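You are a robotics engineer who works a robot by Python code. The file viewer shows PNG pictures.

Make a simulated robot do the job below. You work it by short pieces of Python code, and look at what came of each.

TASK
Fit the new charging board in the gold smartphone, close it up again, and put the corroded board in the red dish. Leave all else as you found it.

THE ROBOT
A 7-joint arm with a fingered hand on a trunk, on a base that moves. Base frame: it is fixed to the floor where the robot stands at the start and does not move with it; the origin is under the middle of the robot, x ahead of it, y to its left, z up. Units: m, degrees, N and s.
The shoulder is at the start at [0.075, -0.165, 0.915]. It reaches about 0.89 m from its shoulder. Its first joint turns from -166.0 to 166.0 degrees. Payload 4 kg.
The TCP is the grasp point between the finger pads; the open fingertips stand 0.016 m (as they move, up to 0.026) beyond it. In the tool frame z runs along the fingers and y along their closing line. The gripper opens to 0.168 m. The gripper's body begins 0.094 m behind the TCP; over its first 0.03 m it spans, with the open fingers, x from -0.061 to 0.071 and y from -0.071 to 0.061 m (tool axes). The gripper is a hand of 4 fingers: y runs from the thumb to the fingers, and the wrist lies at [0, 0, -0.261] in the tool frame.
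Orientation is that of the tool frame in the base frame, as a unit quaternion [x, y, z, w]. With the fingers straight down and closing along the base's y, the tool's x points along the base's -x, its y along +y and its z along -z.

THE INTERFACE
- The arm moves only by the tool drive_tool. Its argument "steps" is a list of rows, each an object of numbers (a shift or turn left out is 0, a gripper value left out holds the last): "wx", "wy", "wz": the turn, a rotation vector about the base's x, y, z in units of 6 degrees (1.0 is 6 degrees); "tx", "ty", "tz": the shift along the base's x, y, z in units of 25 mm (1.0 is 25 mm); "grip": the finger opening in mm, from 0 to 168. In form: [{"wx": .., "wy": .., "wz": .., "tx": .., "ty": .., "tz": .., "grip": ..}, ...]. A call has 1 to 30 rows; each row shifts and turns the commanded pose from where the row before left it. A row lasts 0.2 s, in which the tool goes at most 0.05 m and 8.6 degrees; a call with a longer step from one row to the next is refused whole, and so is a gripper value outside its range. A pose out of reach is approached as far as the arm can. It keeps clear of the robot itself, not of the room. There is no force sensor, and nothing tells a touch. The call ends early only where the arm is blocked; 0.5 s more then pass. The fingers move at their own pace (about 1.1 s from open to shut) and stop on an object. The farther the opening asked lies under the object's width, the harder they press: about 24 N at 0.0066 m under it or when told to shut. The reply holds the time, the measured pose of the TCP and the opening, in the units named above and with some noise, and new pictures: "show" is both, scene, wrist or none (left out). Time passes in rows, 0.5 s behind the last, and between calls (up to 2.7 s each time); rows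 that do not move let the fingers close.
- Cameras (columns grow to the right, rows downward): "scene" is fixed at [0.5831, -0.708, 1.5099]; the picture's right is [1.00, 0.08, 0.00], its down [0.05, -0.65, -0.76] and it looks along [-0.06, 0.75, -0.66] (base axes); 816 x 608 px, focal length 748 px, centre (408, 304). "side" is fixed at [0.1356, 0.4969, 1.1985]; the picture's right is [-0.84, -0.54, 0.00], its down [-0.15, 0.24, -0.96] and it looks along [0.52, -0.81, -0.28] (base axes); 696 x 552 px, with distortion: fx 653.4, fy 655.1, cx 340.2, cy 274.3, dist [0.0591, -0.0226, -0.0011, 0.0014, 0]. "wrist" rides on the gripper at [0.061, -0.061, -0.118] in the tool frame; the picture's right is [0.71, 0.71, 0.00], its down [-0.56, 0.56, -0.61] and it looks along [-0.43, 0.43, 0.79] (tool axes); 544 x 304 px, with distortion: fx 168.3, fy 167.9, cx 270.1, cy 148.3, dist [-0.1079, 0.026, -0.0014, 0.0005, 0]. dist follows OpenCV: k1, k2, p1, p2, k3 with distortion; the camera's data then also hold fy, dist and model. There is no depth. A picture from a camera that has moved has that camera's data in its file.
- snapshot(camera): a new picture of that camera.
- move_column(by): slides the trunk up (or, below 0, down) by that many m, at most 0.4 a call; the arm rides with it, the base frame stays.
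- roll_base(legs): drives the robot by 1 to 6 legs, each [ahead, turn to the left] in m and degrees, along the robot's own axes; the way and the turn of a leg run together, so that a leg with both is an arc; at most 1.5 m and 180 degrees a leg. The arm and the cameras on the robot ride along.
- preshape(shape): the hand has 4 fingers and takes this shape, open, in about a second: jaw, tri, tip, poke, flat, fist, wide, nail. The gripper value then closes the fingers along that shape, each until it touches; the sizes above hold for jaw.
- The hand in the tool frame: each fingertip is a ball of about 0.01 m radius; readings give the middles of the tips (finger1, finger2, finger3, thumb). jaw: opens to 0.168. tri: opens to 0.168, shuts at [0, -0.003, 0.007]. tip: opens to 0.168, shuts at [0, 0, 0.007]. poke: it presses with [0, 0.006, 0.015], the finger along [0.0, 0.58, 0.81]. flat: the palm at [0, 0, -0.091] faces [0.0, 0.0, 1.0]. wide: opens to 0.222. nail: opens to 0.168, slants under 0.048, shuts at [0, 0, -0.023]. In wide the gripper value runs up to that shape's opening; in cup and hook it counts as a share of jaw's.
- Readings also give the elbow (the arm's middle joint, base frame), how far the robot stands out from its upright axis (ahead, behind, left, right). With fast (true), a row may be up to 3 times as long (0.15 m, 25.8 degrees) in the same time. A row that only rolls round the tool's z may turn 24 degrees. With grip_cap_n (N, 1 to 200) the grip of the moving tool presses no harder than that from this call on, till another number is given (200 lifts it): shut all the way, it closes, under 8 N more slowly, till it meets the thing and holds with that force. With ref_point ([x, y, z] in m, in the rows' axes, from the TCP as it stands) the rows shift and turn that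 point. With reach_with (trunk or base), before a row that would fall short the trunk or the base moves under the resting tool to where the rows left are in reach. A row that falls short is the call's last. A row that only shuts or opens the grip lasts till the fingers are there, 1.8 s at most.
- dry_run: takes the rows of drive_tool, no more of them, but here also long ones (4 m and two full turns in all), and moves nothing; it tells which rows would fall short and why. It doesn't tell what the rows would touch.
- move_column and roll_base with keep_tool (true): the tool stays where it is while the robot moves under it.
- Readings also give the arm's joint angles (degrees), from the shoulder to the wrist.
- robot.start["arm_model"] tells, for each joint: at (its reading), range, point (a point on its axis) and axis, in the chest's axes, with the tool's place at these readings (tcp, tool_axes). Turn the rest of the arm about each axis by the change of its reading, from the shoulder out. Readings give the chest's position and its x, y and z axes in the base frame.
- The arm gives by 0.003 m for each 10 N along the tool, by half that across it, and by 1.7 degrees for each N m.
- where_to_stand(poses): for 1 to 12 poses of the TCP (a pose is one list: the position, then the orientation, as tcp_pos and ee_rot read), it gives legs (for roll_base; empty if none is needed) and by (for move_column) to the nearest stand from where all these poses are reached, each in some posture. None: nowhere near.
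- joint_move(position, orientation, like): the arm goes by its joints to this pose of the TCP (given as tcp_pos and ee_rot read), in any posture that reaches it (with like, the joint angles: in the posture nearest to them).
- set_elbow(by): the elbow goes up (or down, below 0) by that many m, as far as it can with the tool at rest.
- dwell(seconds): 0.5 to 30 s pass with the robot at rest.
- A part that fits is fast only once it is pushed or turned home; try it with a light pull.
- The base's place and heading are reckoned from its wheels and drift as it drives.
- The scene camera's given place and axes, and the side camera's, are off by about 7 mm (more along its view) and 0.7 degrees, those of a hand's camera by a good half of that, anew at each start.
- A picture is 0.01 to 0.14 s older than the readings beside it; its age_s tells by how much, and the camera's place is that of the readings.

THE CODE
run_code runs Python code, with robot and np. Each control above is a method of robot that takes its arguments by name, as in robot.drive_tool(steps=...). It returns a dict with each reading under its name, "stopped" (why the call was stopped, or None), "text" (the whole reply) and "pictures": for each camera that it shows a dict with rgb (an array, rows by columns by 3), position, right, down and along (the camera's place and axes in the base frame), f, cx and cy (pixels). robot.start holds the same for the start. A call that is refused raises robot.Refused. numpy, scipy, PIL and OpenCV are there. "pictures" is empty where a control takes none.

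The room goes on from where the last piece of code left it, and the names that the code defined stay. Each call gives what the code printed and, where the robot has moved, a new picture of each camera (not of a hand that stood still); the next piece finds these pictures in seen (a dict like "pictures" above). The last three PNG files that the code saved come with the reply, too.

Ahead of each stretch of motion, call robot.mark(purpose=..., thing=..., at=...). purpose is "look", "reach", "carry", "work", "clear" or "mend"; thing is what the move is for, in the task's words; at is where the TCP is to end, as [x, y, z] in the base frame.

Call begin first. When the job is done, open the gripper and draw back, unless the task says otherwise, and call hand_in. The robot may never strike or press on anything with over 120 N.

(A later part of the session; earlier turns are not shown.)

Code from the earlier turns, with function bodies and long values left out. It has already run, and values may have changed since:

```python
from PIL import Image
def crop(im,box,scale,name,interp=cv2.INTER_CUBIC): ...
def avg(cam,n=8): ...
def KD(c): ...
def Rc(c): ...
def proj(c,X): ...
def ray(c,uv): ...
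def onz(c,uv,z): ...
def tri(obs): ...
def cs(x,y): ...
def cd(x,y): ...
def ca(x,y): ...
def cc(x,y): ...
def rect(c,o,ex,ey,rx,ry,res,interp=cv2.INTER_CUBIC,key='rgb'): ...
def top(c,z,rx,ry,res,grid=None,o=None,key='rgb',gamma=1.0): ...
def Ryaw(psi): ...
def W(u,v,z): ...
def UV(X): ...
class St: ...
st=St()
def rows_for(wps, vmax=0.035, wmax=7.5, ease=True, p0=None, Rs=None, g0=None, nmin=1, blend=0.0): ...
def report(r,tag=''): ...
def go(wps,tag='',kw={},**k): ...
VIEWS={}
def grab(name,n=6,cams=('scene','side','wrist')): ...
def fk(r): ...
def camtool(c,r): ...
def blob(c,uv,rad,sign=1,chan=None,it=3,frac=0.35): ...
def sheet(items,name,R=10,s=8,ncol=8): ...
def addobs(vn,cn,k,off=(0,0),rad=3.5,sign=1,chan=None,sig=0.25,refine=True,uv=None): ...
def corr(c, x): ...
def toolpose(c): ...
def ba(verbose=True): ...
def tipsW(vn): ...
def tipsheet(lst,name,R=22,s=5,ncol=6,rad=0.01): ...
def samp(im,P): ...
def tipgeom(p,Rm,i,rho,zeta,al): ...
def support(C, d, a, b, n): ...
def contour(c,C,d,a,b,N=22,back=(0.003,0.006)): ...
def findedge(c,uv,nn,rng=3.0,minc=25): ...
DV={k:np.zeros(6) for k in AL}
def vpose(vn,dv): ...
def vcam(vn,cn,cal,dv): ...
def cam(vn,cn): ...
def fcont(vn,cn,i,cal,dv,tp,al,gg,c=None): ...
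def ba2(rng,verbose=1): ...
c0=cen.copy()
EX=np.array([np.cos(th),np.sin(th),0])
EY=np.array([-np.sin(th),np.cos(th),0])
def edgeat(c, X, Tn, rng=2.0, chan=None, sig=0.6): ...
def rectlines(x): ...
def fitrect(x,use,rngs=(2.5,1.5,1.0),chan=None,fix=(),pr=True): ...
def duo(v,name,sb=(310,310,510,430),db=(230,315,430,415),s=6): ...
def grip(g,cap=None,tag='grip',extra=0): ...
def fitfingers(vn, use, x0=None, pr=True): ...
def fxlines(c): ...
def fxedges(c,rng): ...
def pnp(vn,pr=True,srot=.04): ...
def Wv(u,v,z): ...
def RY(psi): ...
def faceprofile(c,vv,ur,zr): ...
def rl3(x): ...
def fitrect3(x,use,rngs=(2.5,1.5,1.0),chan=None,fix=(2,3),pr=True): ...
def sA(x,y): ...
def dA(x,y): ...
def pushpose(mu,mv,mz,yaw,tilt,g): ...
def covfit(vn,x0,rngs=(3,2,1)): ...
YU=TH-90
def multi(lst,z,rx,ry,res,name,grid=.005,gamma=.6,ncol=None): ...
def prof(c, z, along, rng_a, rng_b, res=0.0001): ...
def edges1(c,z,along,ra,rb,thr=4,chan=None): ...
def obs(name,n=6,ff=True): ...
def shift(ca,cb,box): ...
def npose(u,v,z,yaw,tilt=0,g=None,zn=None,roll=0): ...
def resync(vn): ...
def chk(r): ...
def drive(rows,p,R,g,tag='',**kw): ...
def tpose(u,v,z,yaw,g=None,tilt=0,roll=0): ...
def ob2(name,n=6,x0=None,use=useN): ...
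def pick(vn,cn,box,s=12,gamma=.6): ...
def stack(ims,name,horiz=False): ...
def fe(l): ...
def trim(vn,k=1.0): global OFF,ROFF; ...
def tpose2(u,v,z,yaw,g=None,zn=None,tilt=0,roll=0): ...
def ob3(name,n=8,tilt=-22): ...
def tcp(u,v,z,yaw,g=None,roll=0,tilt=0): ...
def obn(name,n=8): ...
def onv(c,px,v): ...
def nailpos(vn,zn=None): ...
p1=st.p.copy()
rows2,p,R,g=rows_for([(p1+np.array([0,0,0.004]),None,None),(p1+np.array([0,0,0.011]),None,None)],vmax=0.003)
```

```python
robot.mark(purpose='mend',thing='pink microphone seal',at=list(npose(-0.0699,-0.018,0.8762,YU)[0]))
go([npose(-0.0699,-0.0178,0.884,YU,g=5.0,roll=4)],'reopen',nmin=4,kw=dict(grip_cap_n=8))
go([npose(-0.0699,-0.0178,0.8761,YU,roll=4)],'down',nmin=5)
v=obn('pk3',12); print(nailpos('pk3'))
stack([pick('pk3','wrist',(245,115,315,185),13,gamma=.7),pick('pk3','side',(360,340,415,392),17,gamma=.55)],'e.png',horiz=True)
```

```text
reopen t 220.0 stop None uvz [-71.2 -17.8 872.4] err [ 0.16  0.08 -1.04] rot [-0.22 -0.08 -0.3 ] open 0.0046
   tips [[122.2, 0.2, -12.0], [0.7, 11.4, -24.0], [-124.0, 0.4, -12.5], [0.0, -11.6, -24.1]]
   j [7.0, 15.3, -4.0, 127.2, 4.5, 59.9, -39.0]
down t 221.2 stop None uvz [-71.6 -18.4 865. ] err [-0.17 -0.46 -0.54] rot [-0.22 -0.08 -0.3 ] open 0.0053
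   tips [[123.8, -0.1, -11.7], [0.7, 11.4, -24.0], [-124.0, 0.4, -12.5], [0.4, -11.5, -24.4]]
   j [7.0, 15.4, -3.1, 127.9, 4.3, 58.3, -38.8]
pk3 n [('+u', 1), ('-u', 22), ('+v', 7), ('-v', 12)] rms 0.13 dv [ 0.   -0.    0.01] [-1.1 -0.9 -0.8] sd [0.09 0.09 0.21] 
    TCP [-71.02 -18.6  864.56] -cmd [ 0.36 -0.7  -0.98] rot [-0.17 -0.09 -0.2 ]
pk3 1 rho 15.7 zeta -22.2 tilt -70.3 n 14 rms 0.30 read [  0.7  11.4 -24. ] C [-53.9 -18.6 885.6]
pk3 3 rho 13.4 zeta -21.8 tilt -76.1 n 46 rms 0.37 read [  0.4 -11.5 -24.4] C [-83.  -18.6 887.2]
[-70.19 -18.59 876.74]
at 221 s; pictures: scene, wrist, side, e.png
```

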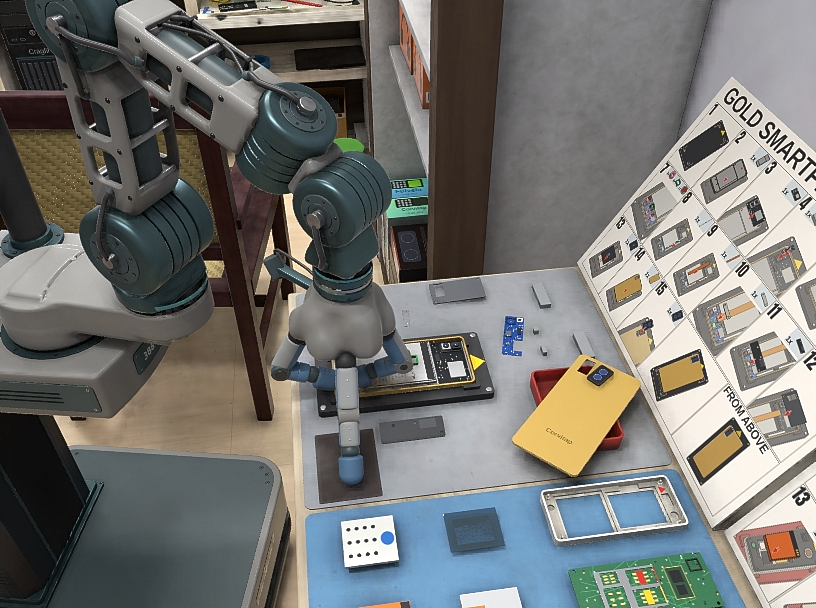

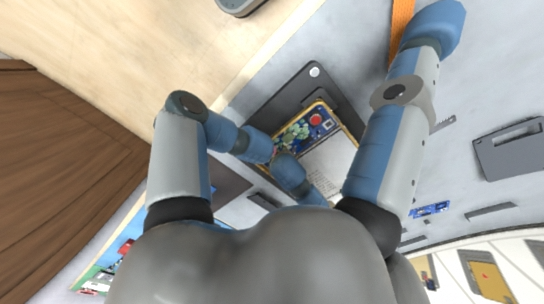

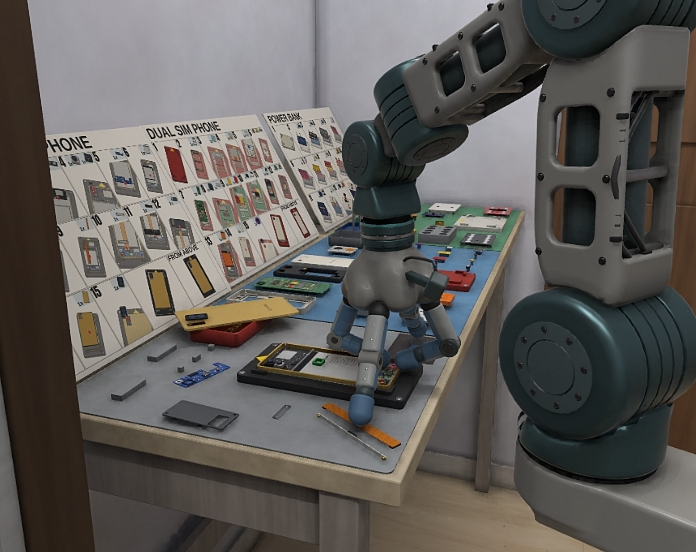

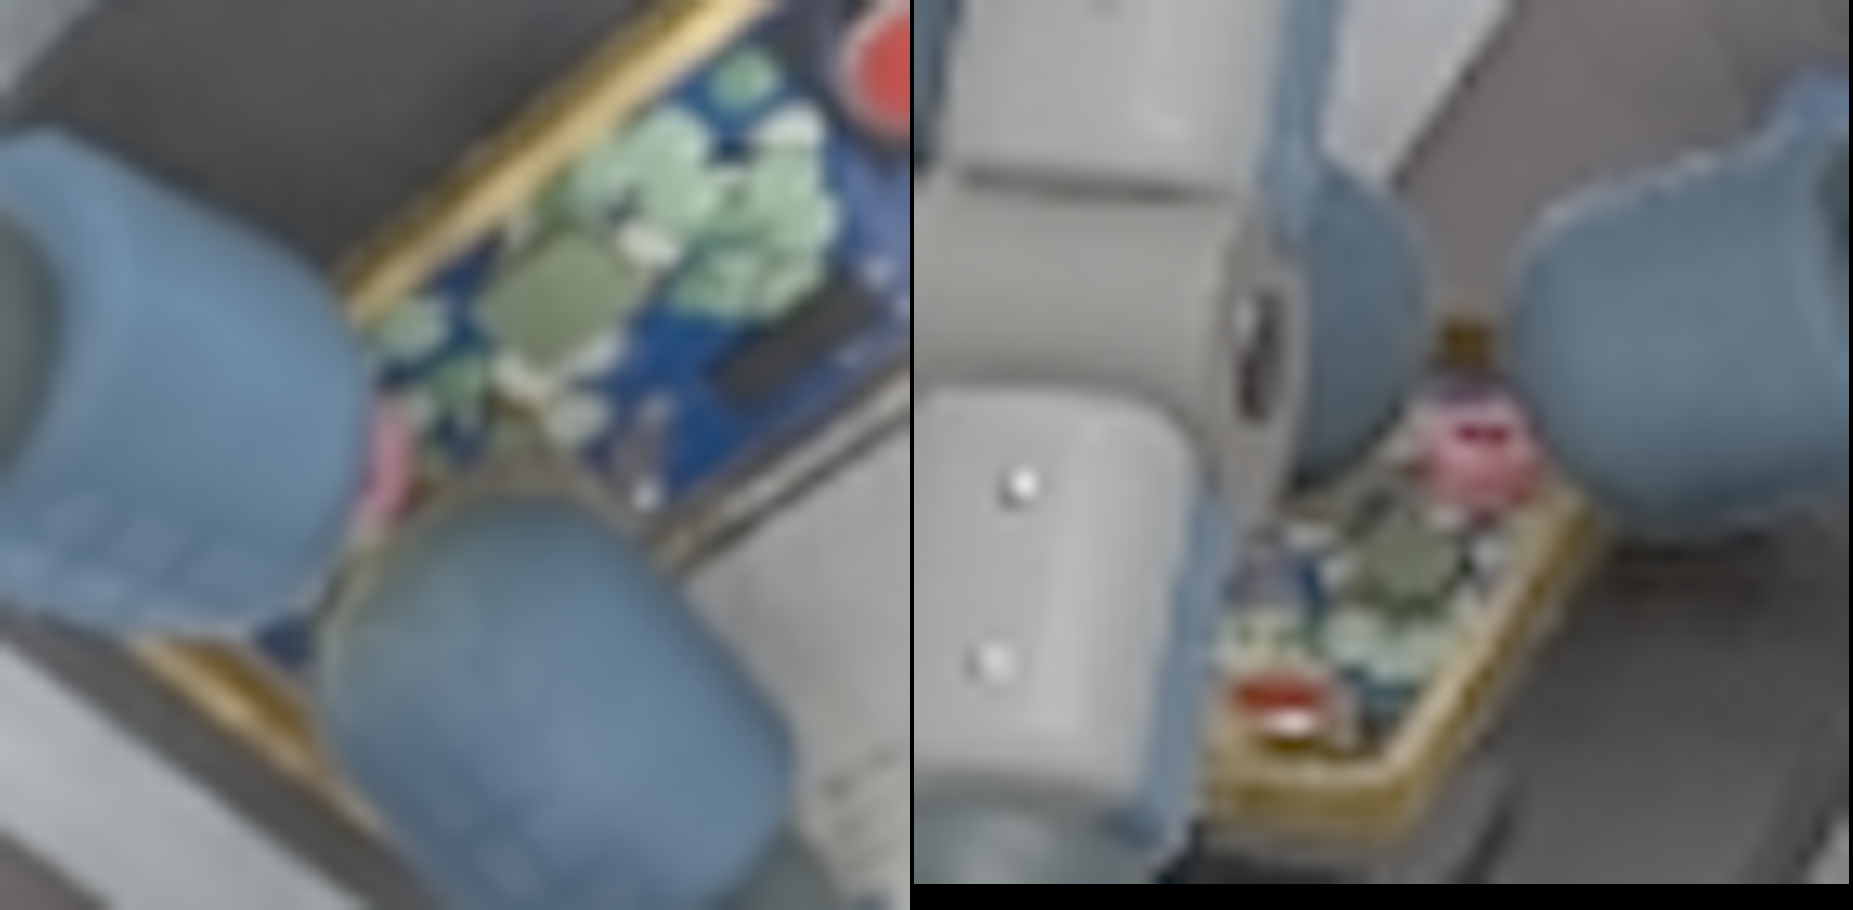

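```python
r=drive([dict(grip=0.,tz=-0.0011/0.025),dict(tx=0.),dict(tx=0.),dict(tx=0.)],st.p+np.array([0,0,-0.0011]),st.R,0,'pinch',grip_cap_n=1.5)
v=obn('pk4',8); print(nailpos('pk4'))
stack([pick('pk4','wrist',(245,115,315,185),13,gamma=.7),pick('pk4','side',(360,340,415,392),17,gamma=.55)],'e.png',horiz=True)
```

```text
pinch t 222.1 stop None uvz [-72.  -18.4 864.5] err [-0.58 -0.47  0.06] rot [-0.2  -0.23 -0.21] open 0.0016
   tips [[122.6, 0.4, -10.8], [-0.1, 10.1, -23.5], [-122.0, -0.5, -10.9], [-0.5, -9.8, -23.9]]
   j [7.0, 15.4, -3.2, 128.1, 4.3, 58.2, -38.8]
pk4 n [('+u', 1), ('-u', 22), ('+v', 7), ('-v', 12)] rms 0.13 dv [ 0. -0.  0.] [-1.  -0.9 -0.8] sd [0.09 0.1  0.21] 
    TCP [-71.38 -18.55 864.08] -cmd [-0.   -0.65 -0.36] rot [-0.18 -0.12 -0.21]
pk4 1 rho 12.3 zeta -22.5 tilt -77.9 n 14 rms 0.33 read [ -0.1  10.1 -23.5] C [-57.6 -18.5 885.7]
pk4 3 rho 11.6 zeta -22.1 tilt -76.9 n 35 rms 0.37 read [ -0.5  -9.8 -23.9] C [-81.5 -18.6 886.9]
[-70.56 -18.55 876.25]
at 222 s; pictures: scene, wrist, side, e.png
```

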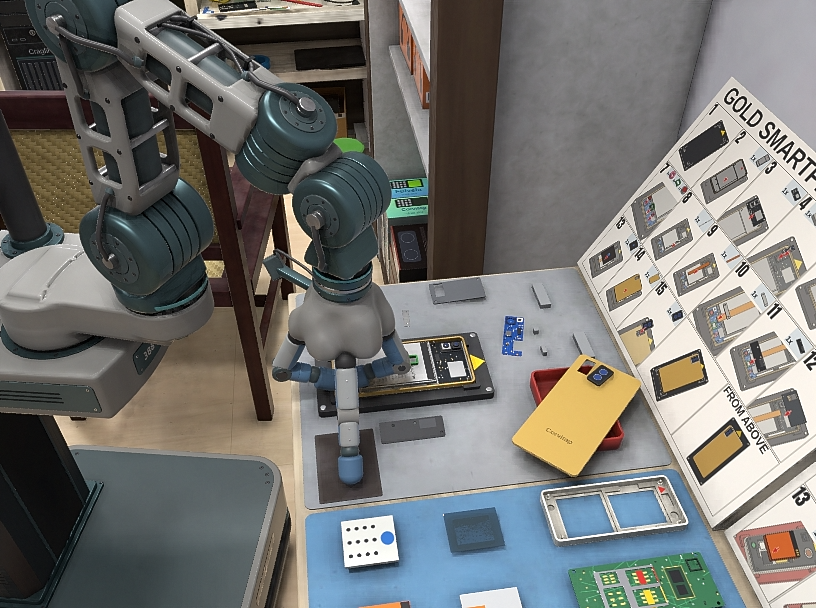

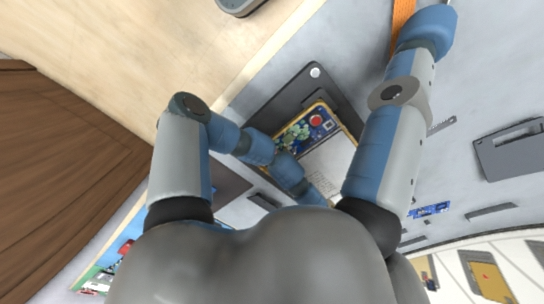

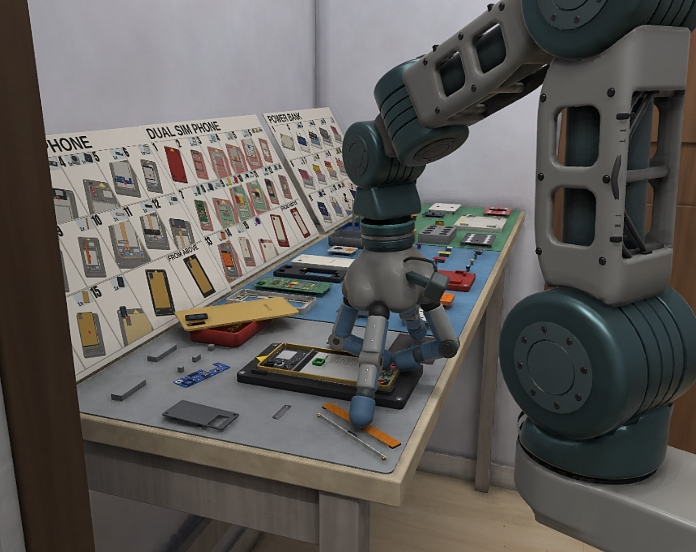

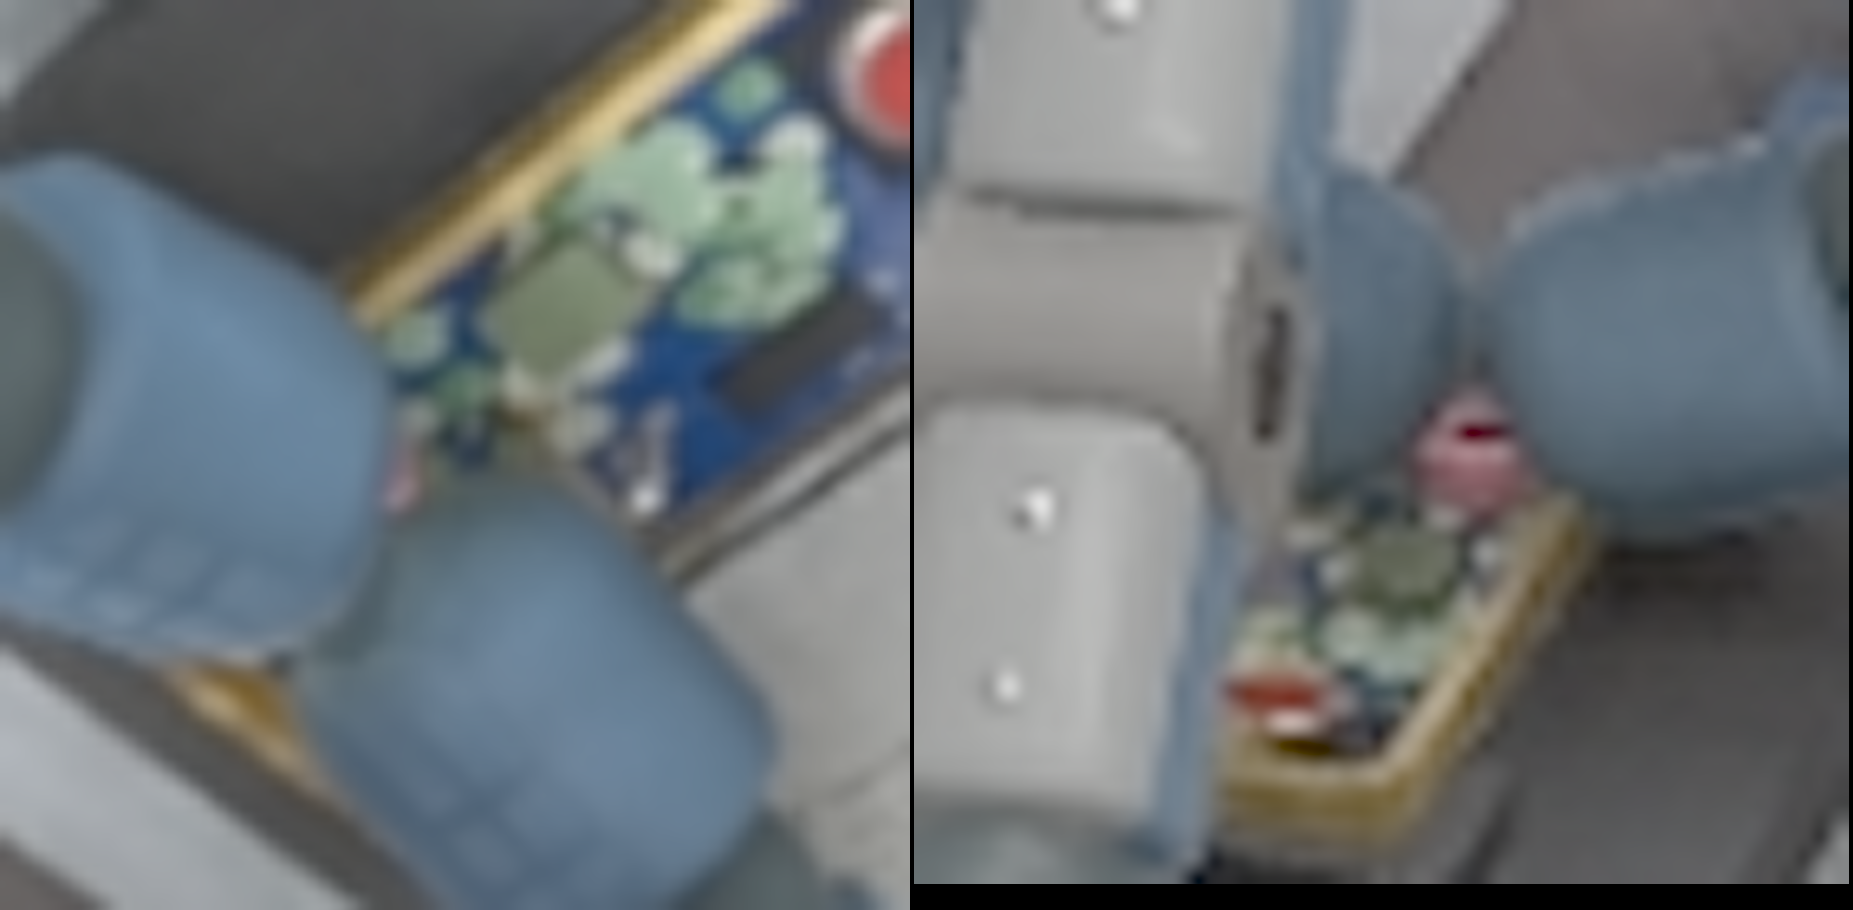

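```python
robot.mark(purpose='carry',thing='pink microphone seal',at=list(npose(-0.028,-0.012,0.8815,YU)[0]))
p1=st.p.copy()
rows=[dict(tz=x/25.) for x in (0.8,0.8,0.8,1.0,1.4,2.0,2.5,2.2)]
r=drive(rows,p1+np.array([0,0,0.0115]),st.R,0,'lift')
v=obn('pk5'); print(nailpos('pk5'))
stack([pick('pk5','wrist',(245,115,315,185),13,gamma=.7),pick('pk5','side',(360,330,415,392),15,gamma=.55)],'e.png',horiz=True)
```

```text
lift t 224.0 stop None uvz [-69.6 -17.5 873.1] err [ 1.77  0.43 -2.84] rot [-0.19 -0.24 -0.14] open 0.0004
   tips [[120.6, -0.2, -10.0], [0.2, 9.5, -23.0], [-121.3, -0.4, -10.0], [0.1, -9.7, -22.1]]
   j [7.0, 15.2, -4.2, 126.9, 4.5, 60.3, -39.0]
pk5 n [('+u', 2), ('-u', 23), ('+v', 8), ('-v', 5)] rms 0.19 dv [0.   0.   0.01] [-1.2 -1.8 -1.2] sd [0.1  0.1  0.32] 
    TCP [-70.87 -18.21 874.07] -cmd [ 0.51 -0.31 -1.87] rot [-0.23 -0.18 -0.24]
pk5 1 rho 11.7 zeta -20.8 tilt -72.2 n 17 rms 0.24 read [  0.2   9.5 -23. ] C [-57.8 -18.2 894.1]
pk5 3 rho 12.2 zeta -21.6 tilt -78.4 n 38 rms 0.39 read [  0.1  -9.7 -22.1] C [-81.6 -18.2 896.5]
[-70.06 -18.19 886.25]
at 224 s; pictures: scene, wrist, side, e.png
```

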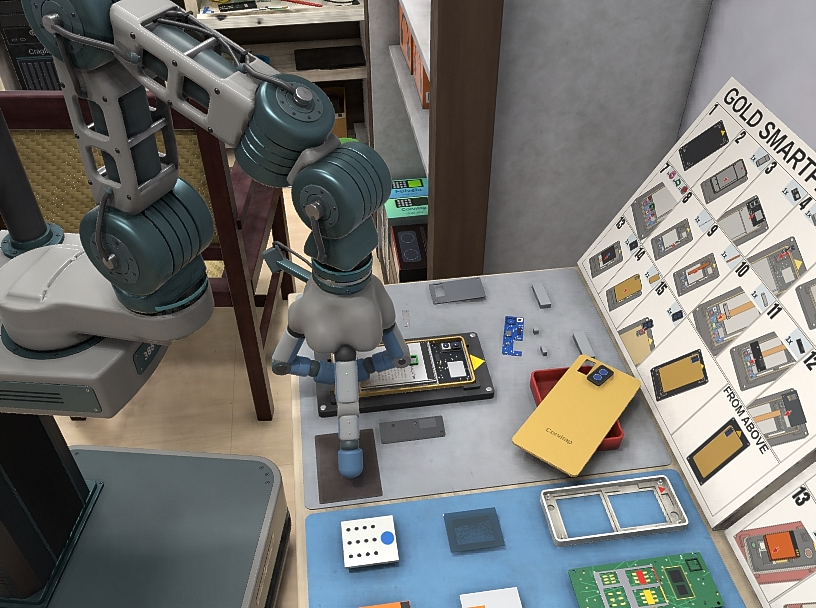

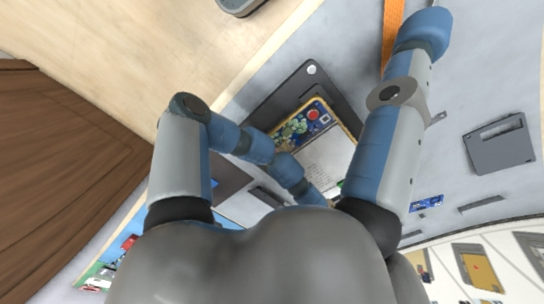

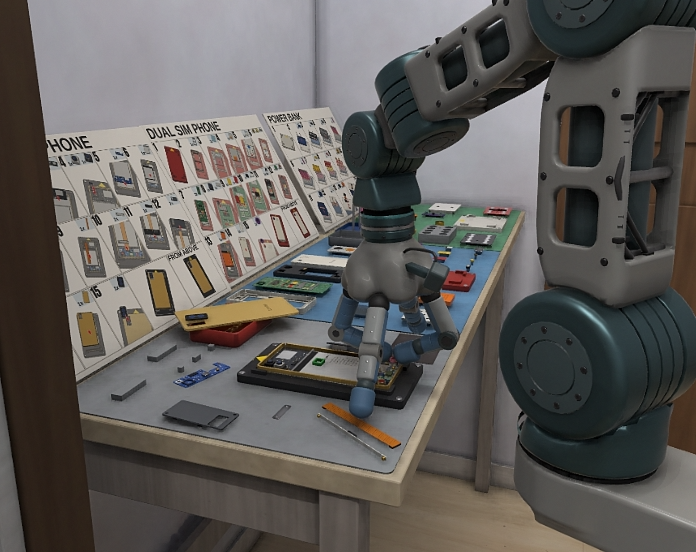

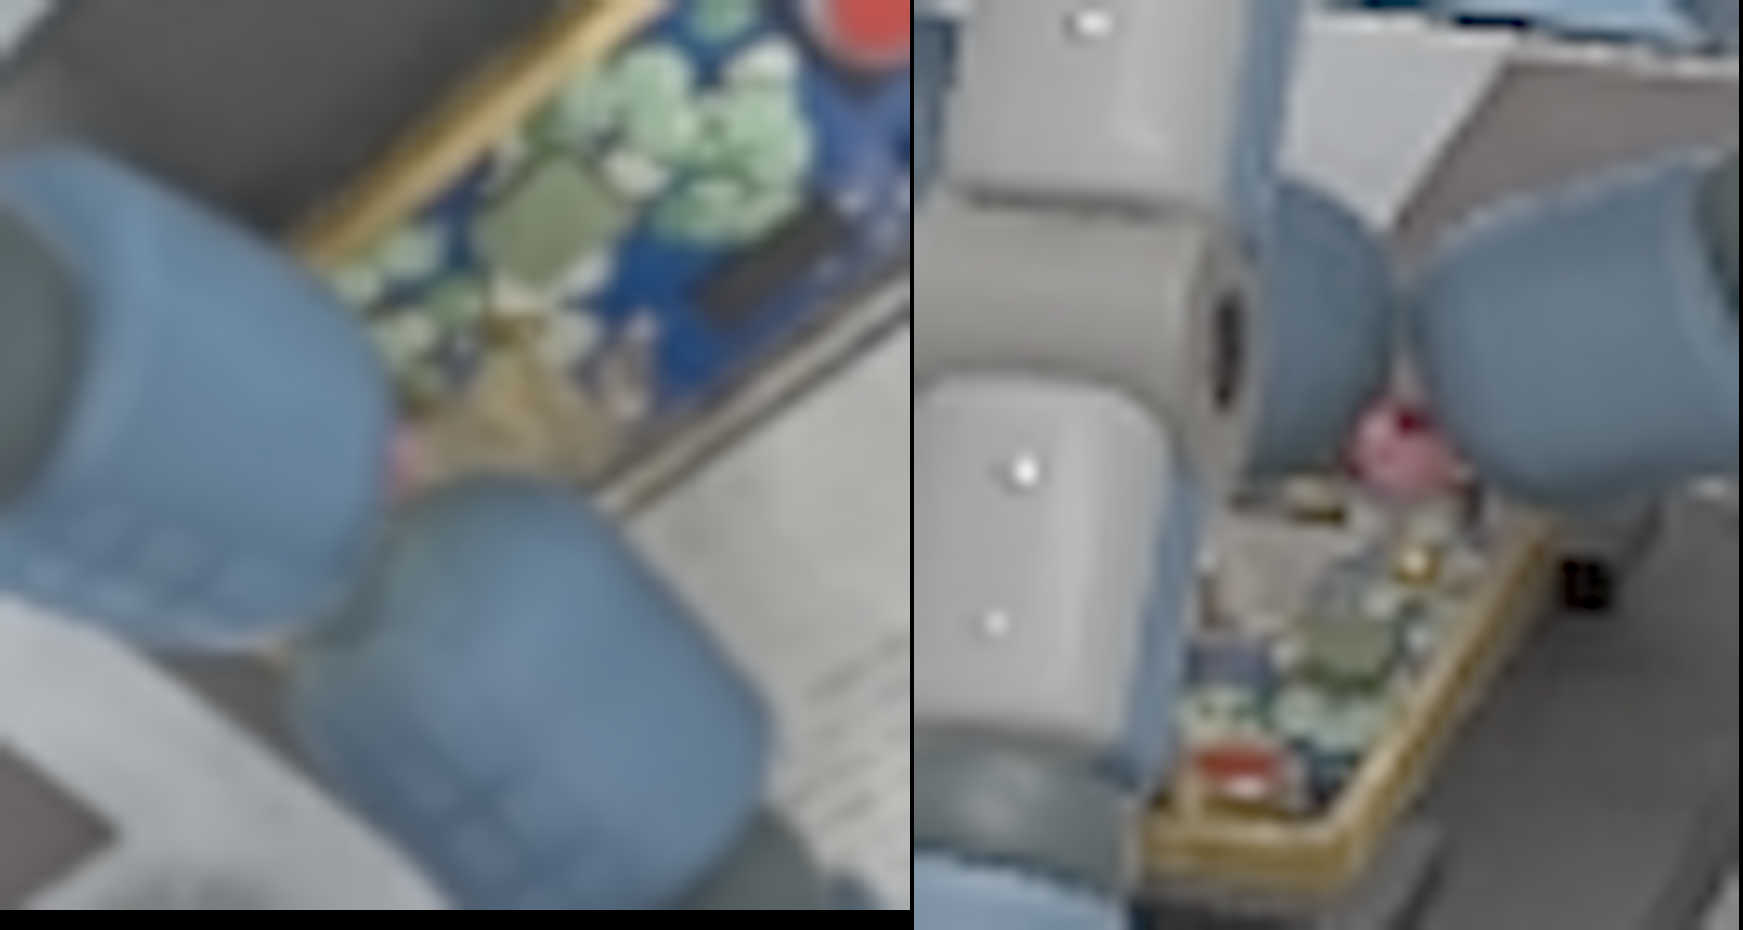

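```python
c=cam('pk5','side'); print(onv(c,(360+(1405-914)/15-0.5,330+492/15-0.5),-0.0145))
PINKSET=(-0.026,-0.010)
go([npose(-0.066,-0.0175,0.889,YU,roll=3.5),npose(-0.030,-0.011,0.889,YU,roll=0.5),npose(*PINKSET,0.885,YU)],'carry',vmax=0.012)
v=obn('pk6',12); print(nailpos('pk6'))
stack([pick('pk6','wrist',(245,115,315,185),13,gamma=.7),pick('pk6','side',(322,328,377,390),15,gamma=.55)],'e.png',horiz=True)
```

```text
[-70.5116 -14.5    884.7199]
carry t 225.5 stop None uvz [-25.  -10.6 874. ] err [ 1.65 -0.46 -0.41] rot [-0.02  0.03 -0.14] open 0.0004
   tips [[120.6, -0.2, -10.0], [0.2, 9.5, -23.0], [-121.3, -0.4, -10.0], [0.4, -10.4, -24.6]]
   j [5.1, 15.2, -0.1, 122.5, -0.1, 57.7, -33.1]
pk6 n [('-u', 19), ('+v', 15), ('-v', 15)] rms 0.16 dv [0.   0.   0.01] [-1.2 -0.5 -1.1] sd [0.06 0.09 0.21] 
    TCP [-26.14 -10.27 873.05] -cmd [ 0.48 -0.16 -1.37] rot [-0.21 -0.04 -0.12]
pk6 1 rho 12.2 zeta -20.2 tilt -57.4 n 18 rms 0.28 read [  0.2   9.5 -23. ] C [-13.9 -10.2 893.3]
pk6 3 rho 12.4 zeta -21.5 tilt -69.8 n 54 rms 0.39 read [  0.4 -10.4 -24.6] C [-38.5 -10.3 894.6]
[-26.15 -10.26 885.25]
at 226 s; pictures: scene, wrist, side, e.png
```

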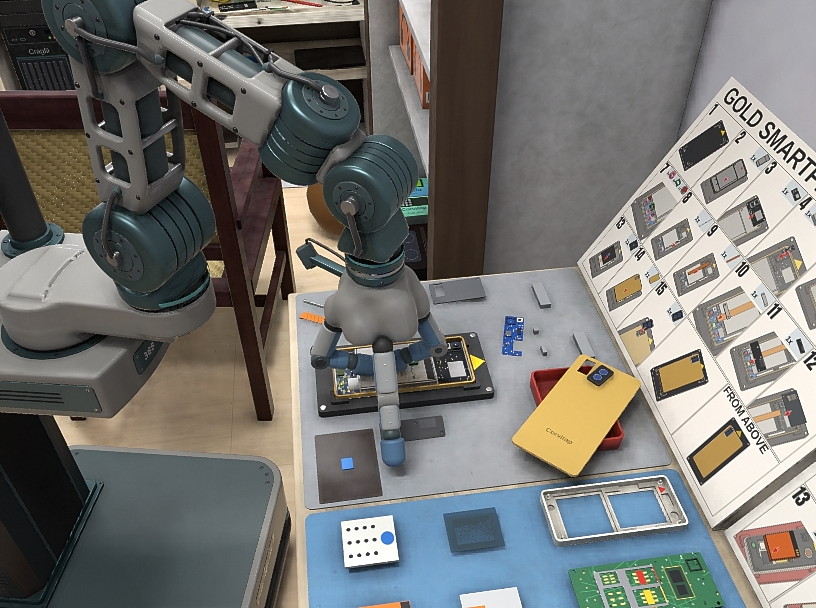

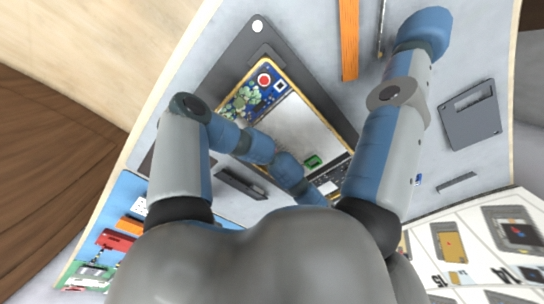

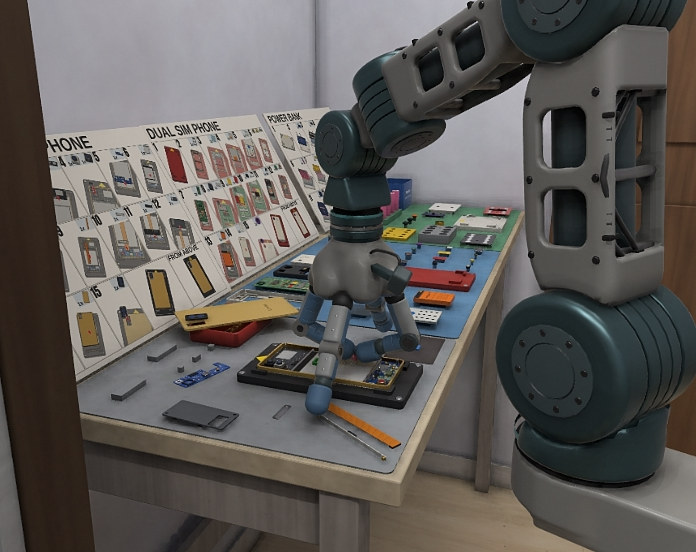

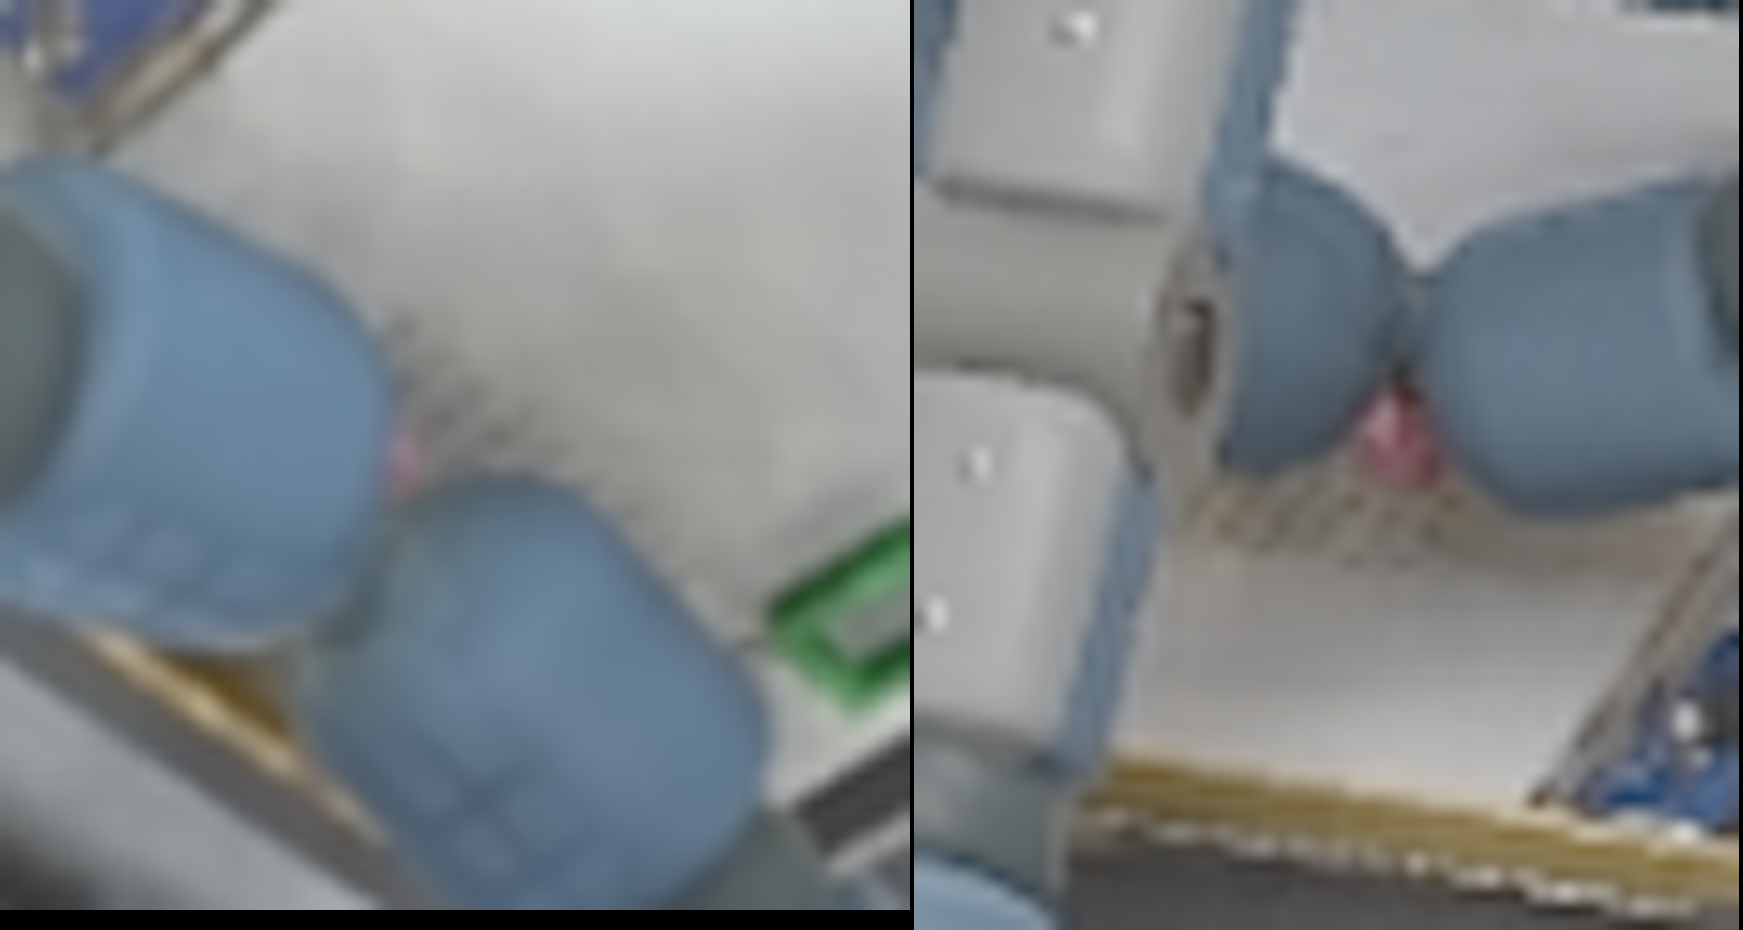

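```python
go([(st.p+np.array([0,0,-0.0045]),None,None)],'set',nmin=4)
robot.mark(purpose='clear',thing='pink microphone seal',at=list(npose(*PINKSET,0.892,YU)[0]))
grip(5.5,cap=3,extra=2)
v=grab('pk7',4)
MOT=(-0.0689,0.0272)
robot.mark(purpose='reach',thing='red vibration motor',at=list(npose(*MOT,0.8765,YU+5,roll=4)[0]))
go([npose(*PINKSET,0.887,YU),npose(-0.030,-0.006,0.893,YU),npose(-0.066,0.025,0.892,YU+5,roll=4),npose(*MOT,0.885,YU+5,roll=4)],'tomotor',vmax=0.016)
v=obn('mt0',12); print(nailpos('mt0'))
multi([('mt0','wrist'),('mt0','scene'),('mt0','side')],0.8795,(-0.082,-0.015),(-0.025,0.038),0.0001,'d.png',gamma=.6)
```

```text
set t 226.6 stop None uvz [-26.6  -9.4 868.2] err [ 0.07  0.72 -1.71] rot [-0.02  0.03 -0.14] open 0.0004
   tips [[120.6, -0.2, -10.0], [0.2, 9.5, -23.0], [-121.3, -0.4, -10.0], [0.4, -10.4, -24.6]]
   j [5.1, 15.2, 0.3, 122.9, -0.2, 56.8, -33.1]
grip t 227.9 stop None uvz [-26.6  -9.4 868.3] err [ 0.07  0.72 -1.61] rot [ 0.07 -0.04 -0.14] open 0.0056
   tips [[124.5, -0.5, -12.1], [0.3, 11.5, -22.6], [-124.6, -0.3, -11.5], [0.0, -12.1, -24.3]]
   j [5.1, 15.2, 0.3, 122.9, -0.2, 56.8, -33.1]
tomotor t 229.8 stop None uvz [-69.4  27.3 873.6] err [ 0.97  0.27 -0.84] rot [-0.38  0.09 -0.04] open 0.0056
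   tips [[124.4, -0.1, -13.3], [0.3, 11.5, -22.6], [-123.8, 0.0, -13.3], [0.0, -12.1, -24.3]]
   j [2.8, 13.1, -8.5, 131.6, 5.0, 60.2, -38.1]
mt0 n [('+u', 2), ('-u', 10), ('+v', 16), ('-v', 6)] rms 0.14 dv [ 0.01 -0.   -0.  ] [-0.9 -0.4 -0.7] sd [0.14 0.13 0.31] 
    TCP [-69.93  26.21 873.08] -cmd [ 0.45 -0.81 -1.37] rot [-0.46  0.15 -0.11]
mt0 1 rho 14.6 zeta -20.2 tilt -69.6 n 14 rms 0.16 read [  0.3  11.5 -22.6] C [-54.   27.7 892.1]
mt0 3 rho 14.4 zeta -20.8 tilt -57.4 n 40 rms 0.30 read [  0.  -12.1 -24.3] C [-82.7  25.1 894.9]
[-69.04  26.34 885.24]
at 230 s; pictures: scene, wrist, side
```

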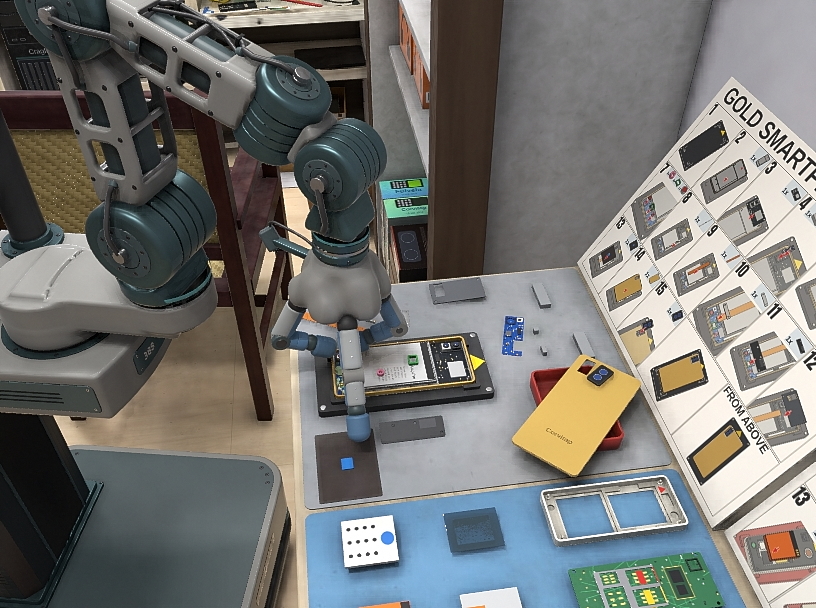

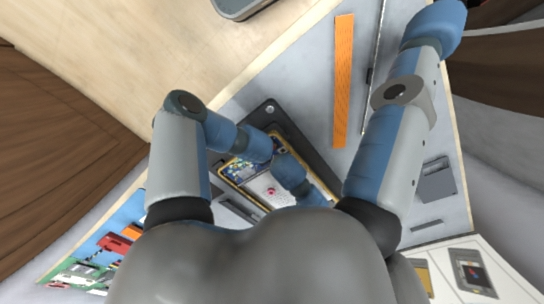

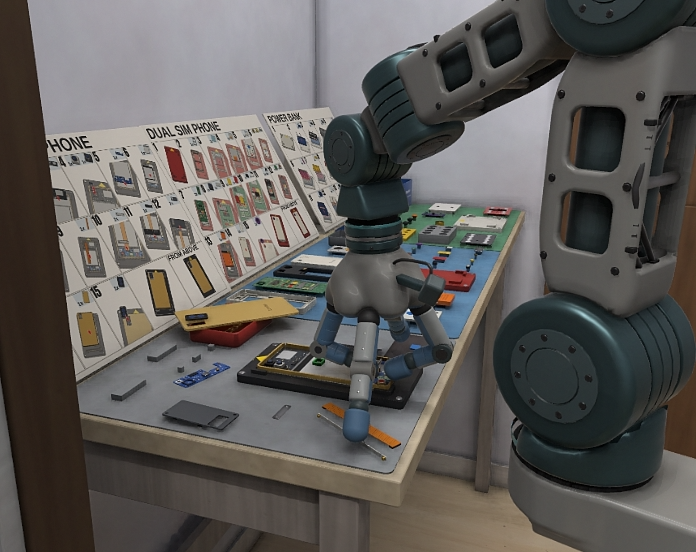

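```python
def blob(vn,cn,z,u,v,r,score,thr=0.5,res=0.0001):
    c=cam(vn,cn); im=rect(c,np.array([c0[0],c0[1],z]),EX,EY,(u-r,u+r),(v-r,v+r),res,key='f32').astype(float)
    s=score(im); s=np.clip(s-thr*s.max(),0,None); s=np.minimum(s,0.25*s.max())
    yy,xx=np.mgrid[:s.shape[0],:s.shape[1]]
    return np.round(np.array([u-r+res*(xx*s).sum()/s.sum(),v+r-res*(yy*s).sum()/s.sum()])*1000,2),round(2*np.sqrt((s>0).sum()/np.pi)*res*1000,1)
RED=lambda im: im[...,0]-(im[...,1]+im[...,2])/2
for vn in ('cx0b','gs9','pk0','pk5','pk6'): print(vn,blob(vn,'wrist',0.8795,-0.069,0.025,0.006,RED))
trim('mt0',0.7)
go([npose(*MOT,0.8762,YU+5,roll=4)],'down',nmin=6)
v=obn('mt1',10); print(nailpos('mt1'))
```

```text
cx0b (array([-69.8 ,  25.18]), np.float64(6.0))
gs9 (array([-68.76,  24.95]), np.float64(5.9))
pk0 (array([-69.16,  25.62]), np.float64(6.4))
pk5 (array([-68.89,  25.48]), np.float64(6.5))
pk6 (array([-68.85,  25.56]), np.float64(6.1))
   OFF [-0.5   0.54  1.44] [ 0.46 -0.15  0.11]
down t 231.4 stop None uvz [-69.   28.4 864.4] err [ 1.2   0.78 -1.07] rot [-0.11 -0.18  0.03] open 0.0059
   tips [[124.4, -0.1, -13.3], [0.3, 11.5, -22.6], [-123.8, 0.0, -13.3], [0.0, -12.1, -24.3]]
   j [3.0, 13.6, -7.9, 132.9, 3.5, 58.0, -37.4]
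mt1 n [('-u', 9), ('+v', 16), ('-v', 3)] rms 0.16 dv [ 0.01  0.   -0.  ] [-0.6 -2.1 -1. ] sd [0.2  0.16 0.55] 
    TCP [-69.76  27.64 864.85] -cmd [ 0.49 -0.03 -0.62] rot [-0.15 -0.16  0.06]
mt1 1 rho 15.5 zeta -19.9 tilt -62.2 n 13 rms 0.31 read [  0.3  11.5 -22.6] C [-53.1  29.1 883.8]
mt1 3 rho 13.7 zeta -21.0 tilt -68.1 n 50 rms 0.34 read [  0.  -12.1 -24.3] C [-82.1  26.4 886.6]
[-68.99  27.66 877.02]
at 231 s; pictures: scene, wrist, side
```

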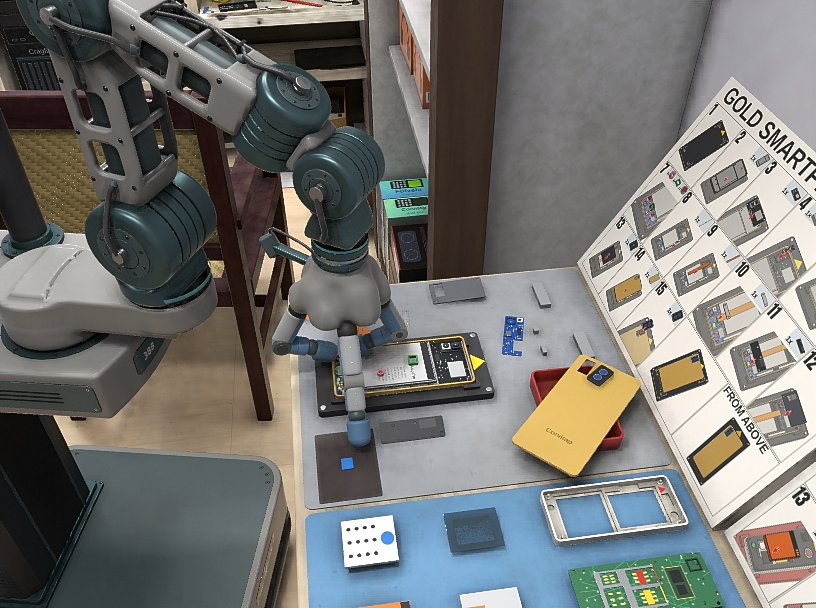

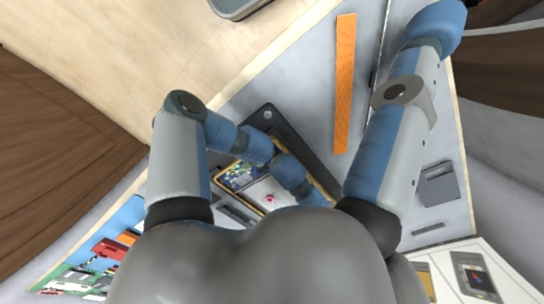

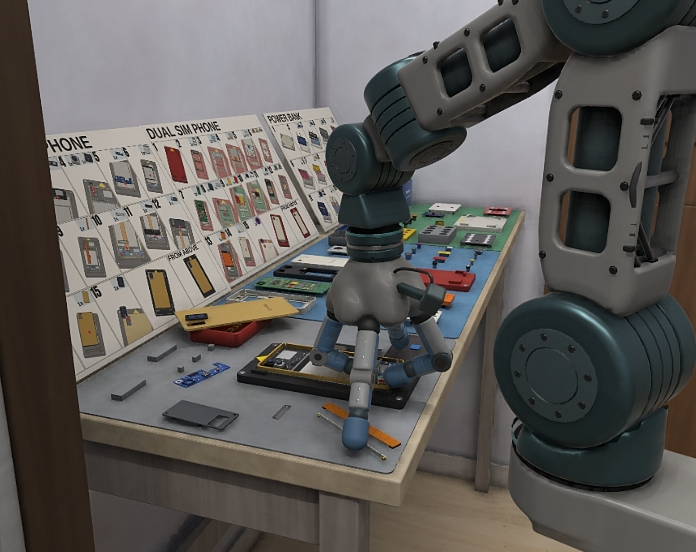

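```python
rows,p,R,g=rows_for([npose(-0.0689,0.0267,0.8761,YU+5,roll=1)],nmin=2)
r=drive(rows+[dict(grip=0.),dict(tx=0.),dict(tx=0.)],p,R,0,'pinch',grip_cap_n=1.5)
v=obn('mt2',6); print(nailpos('mt2'))
```

```text
pinch t 233.3 stop None uvz [-68.9  27.7 863.8] err [ 0.7   0.47 -1.54] rot [-0.12  0.03  0.1 ] open 0.0001
   tips [[121.4, -0.3, -9.6], [0.1, 9.1, -23.1], [-120.3, -0.4, -8.9], [0.4, -6.0, -24.3]]
   j [2.5, 17.2, -9.9, 134.7, 0.5, 56.0, -38.0]
mt2 n [('+u', 2), ('-u', 8), ('+v', 16), ('-v', 2)] rms 0.17 dv [0. 0. 0.] [-1.2 -0.6 -0.6] sd [0.19 0.14 0.43] 
    TCP [-69.24  26.55 864.44] -cmd [ 0.37 -0.67 -0.9 ] rot [-0.1   0.08 -0.06]
mt2 1 rho 11.8 zeta -20.5 tilt -68.9 n 6 rms 0.13 read [  0.1   9.1 -23.1] C [-57.2  27.5 884.8]
mt2 3 rho 9.9 zeta -22.0 tilt -71.5 n 36 rms 0.32 read [  0.4  -6.  -24.3] C [-78.8  25.6 886.5]
[-69.06  26.49 876.64]
at 233 s; pictures: scene, wrist, side
```

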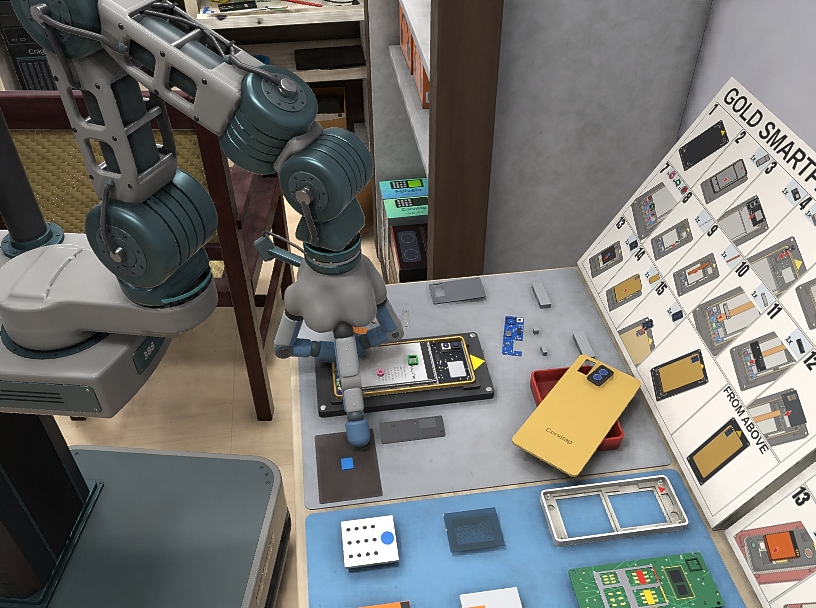

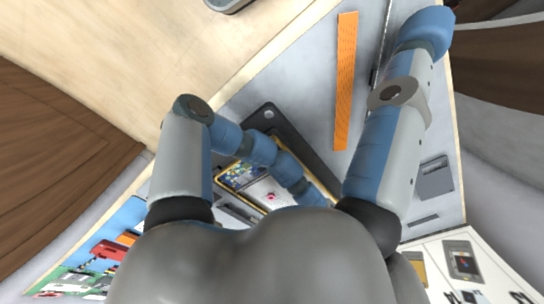

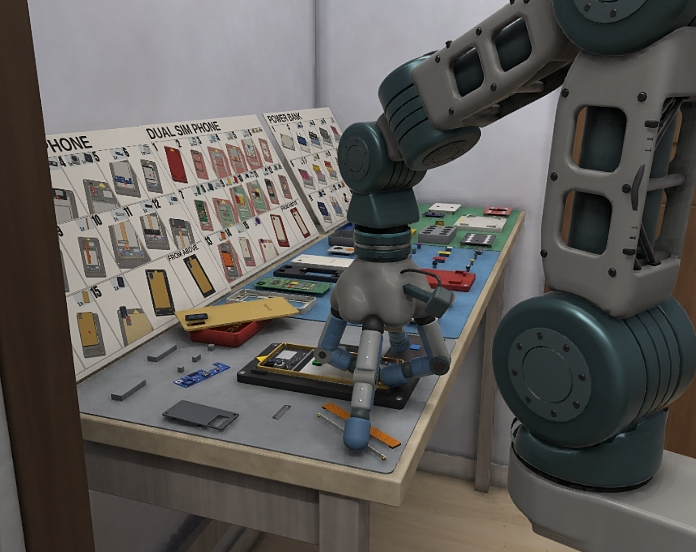

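```python
v=grab('mt2b',12); DV['mt2b']=DV['mt2']
Image.fromarray(np.vstack([np.hstack([pick(v,'wrist',(245,115,315,185),12,gamma=.6) for v in ('mt1','mt2b')]),np.hstack([pick(v,'side',(350,350,420,400),12,gamma=.5) for v in ('mt1','mt2b')])])).save('e.png')
Image.fromarray(np.hstack([pick(v,'scene',(320,335,375,395),15,gamma=.6) for v in ('mt1','mt2b')])).save('f.png')
```

```text
at 233 s; pictures: e.png, f.png
```

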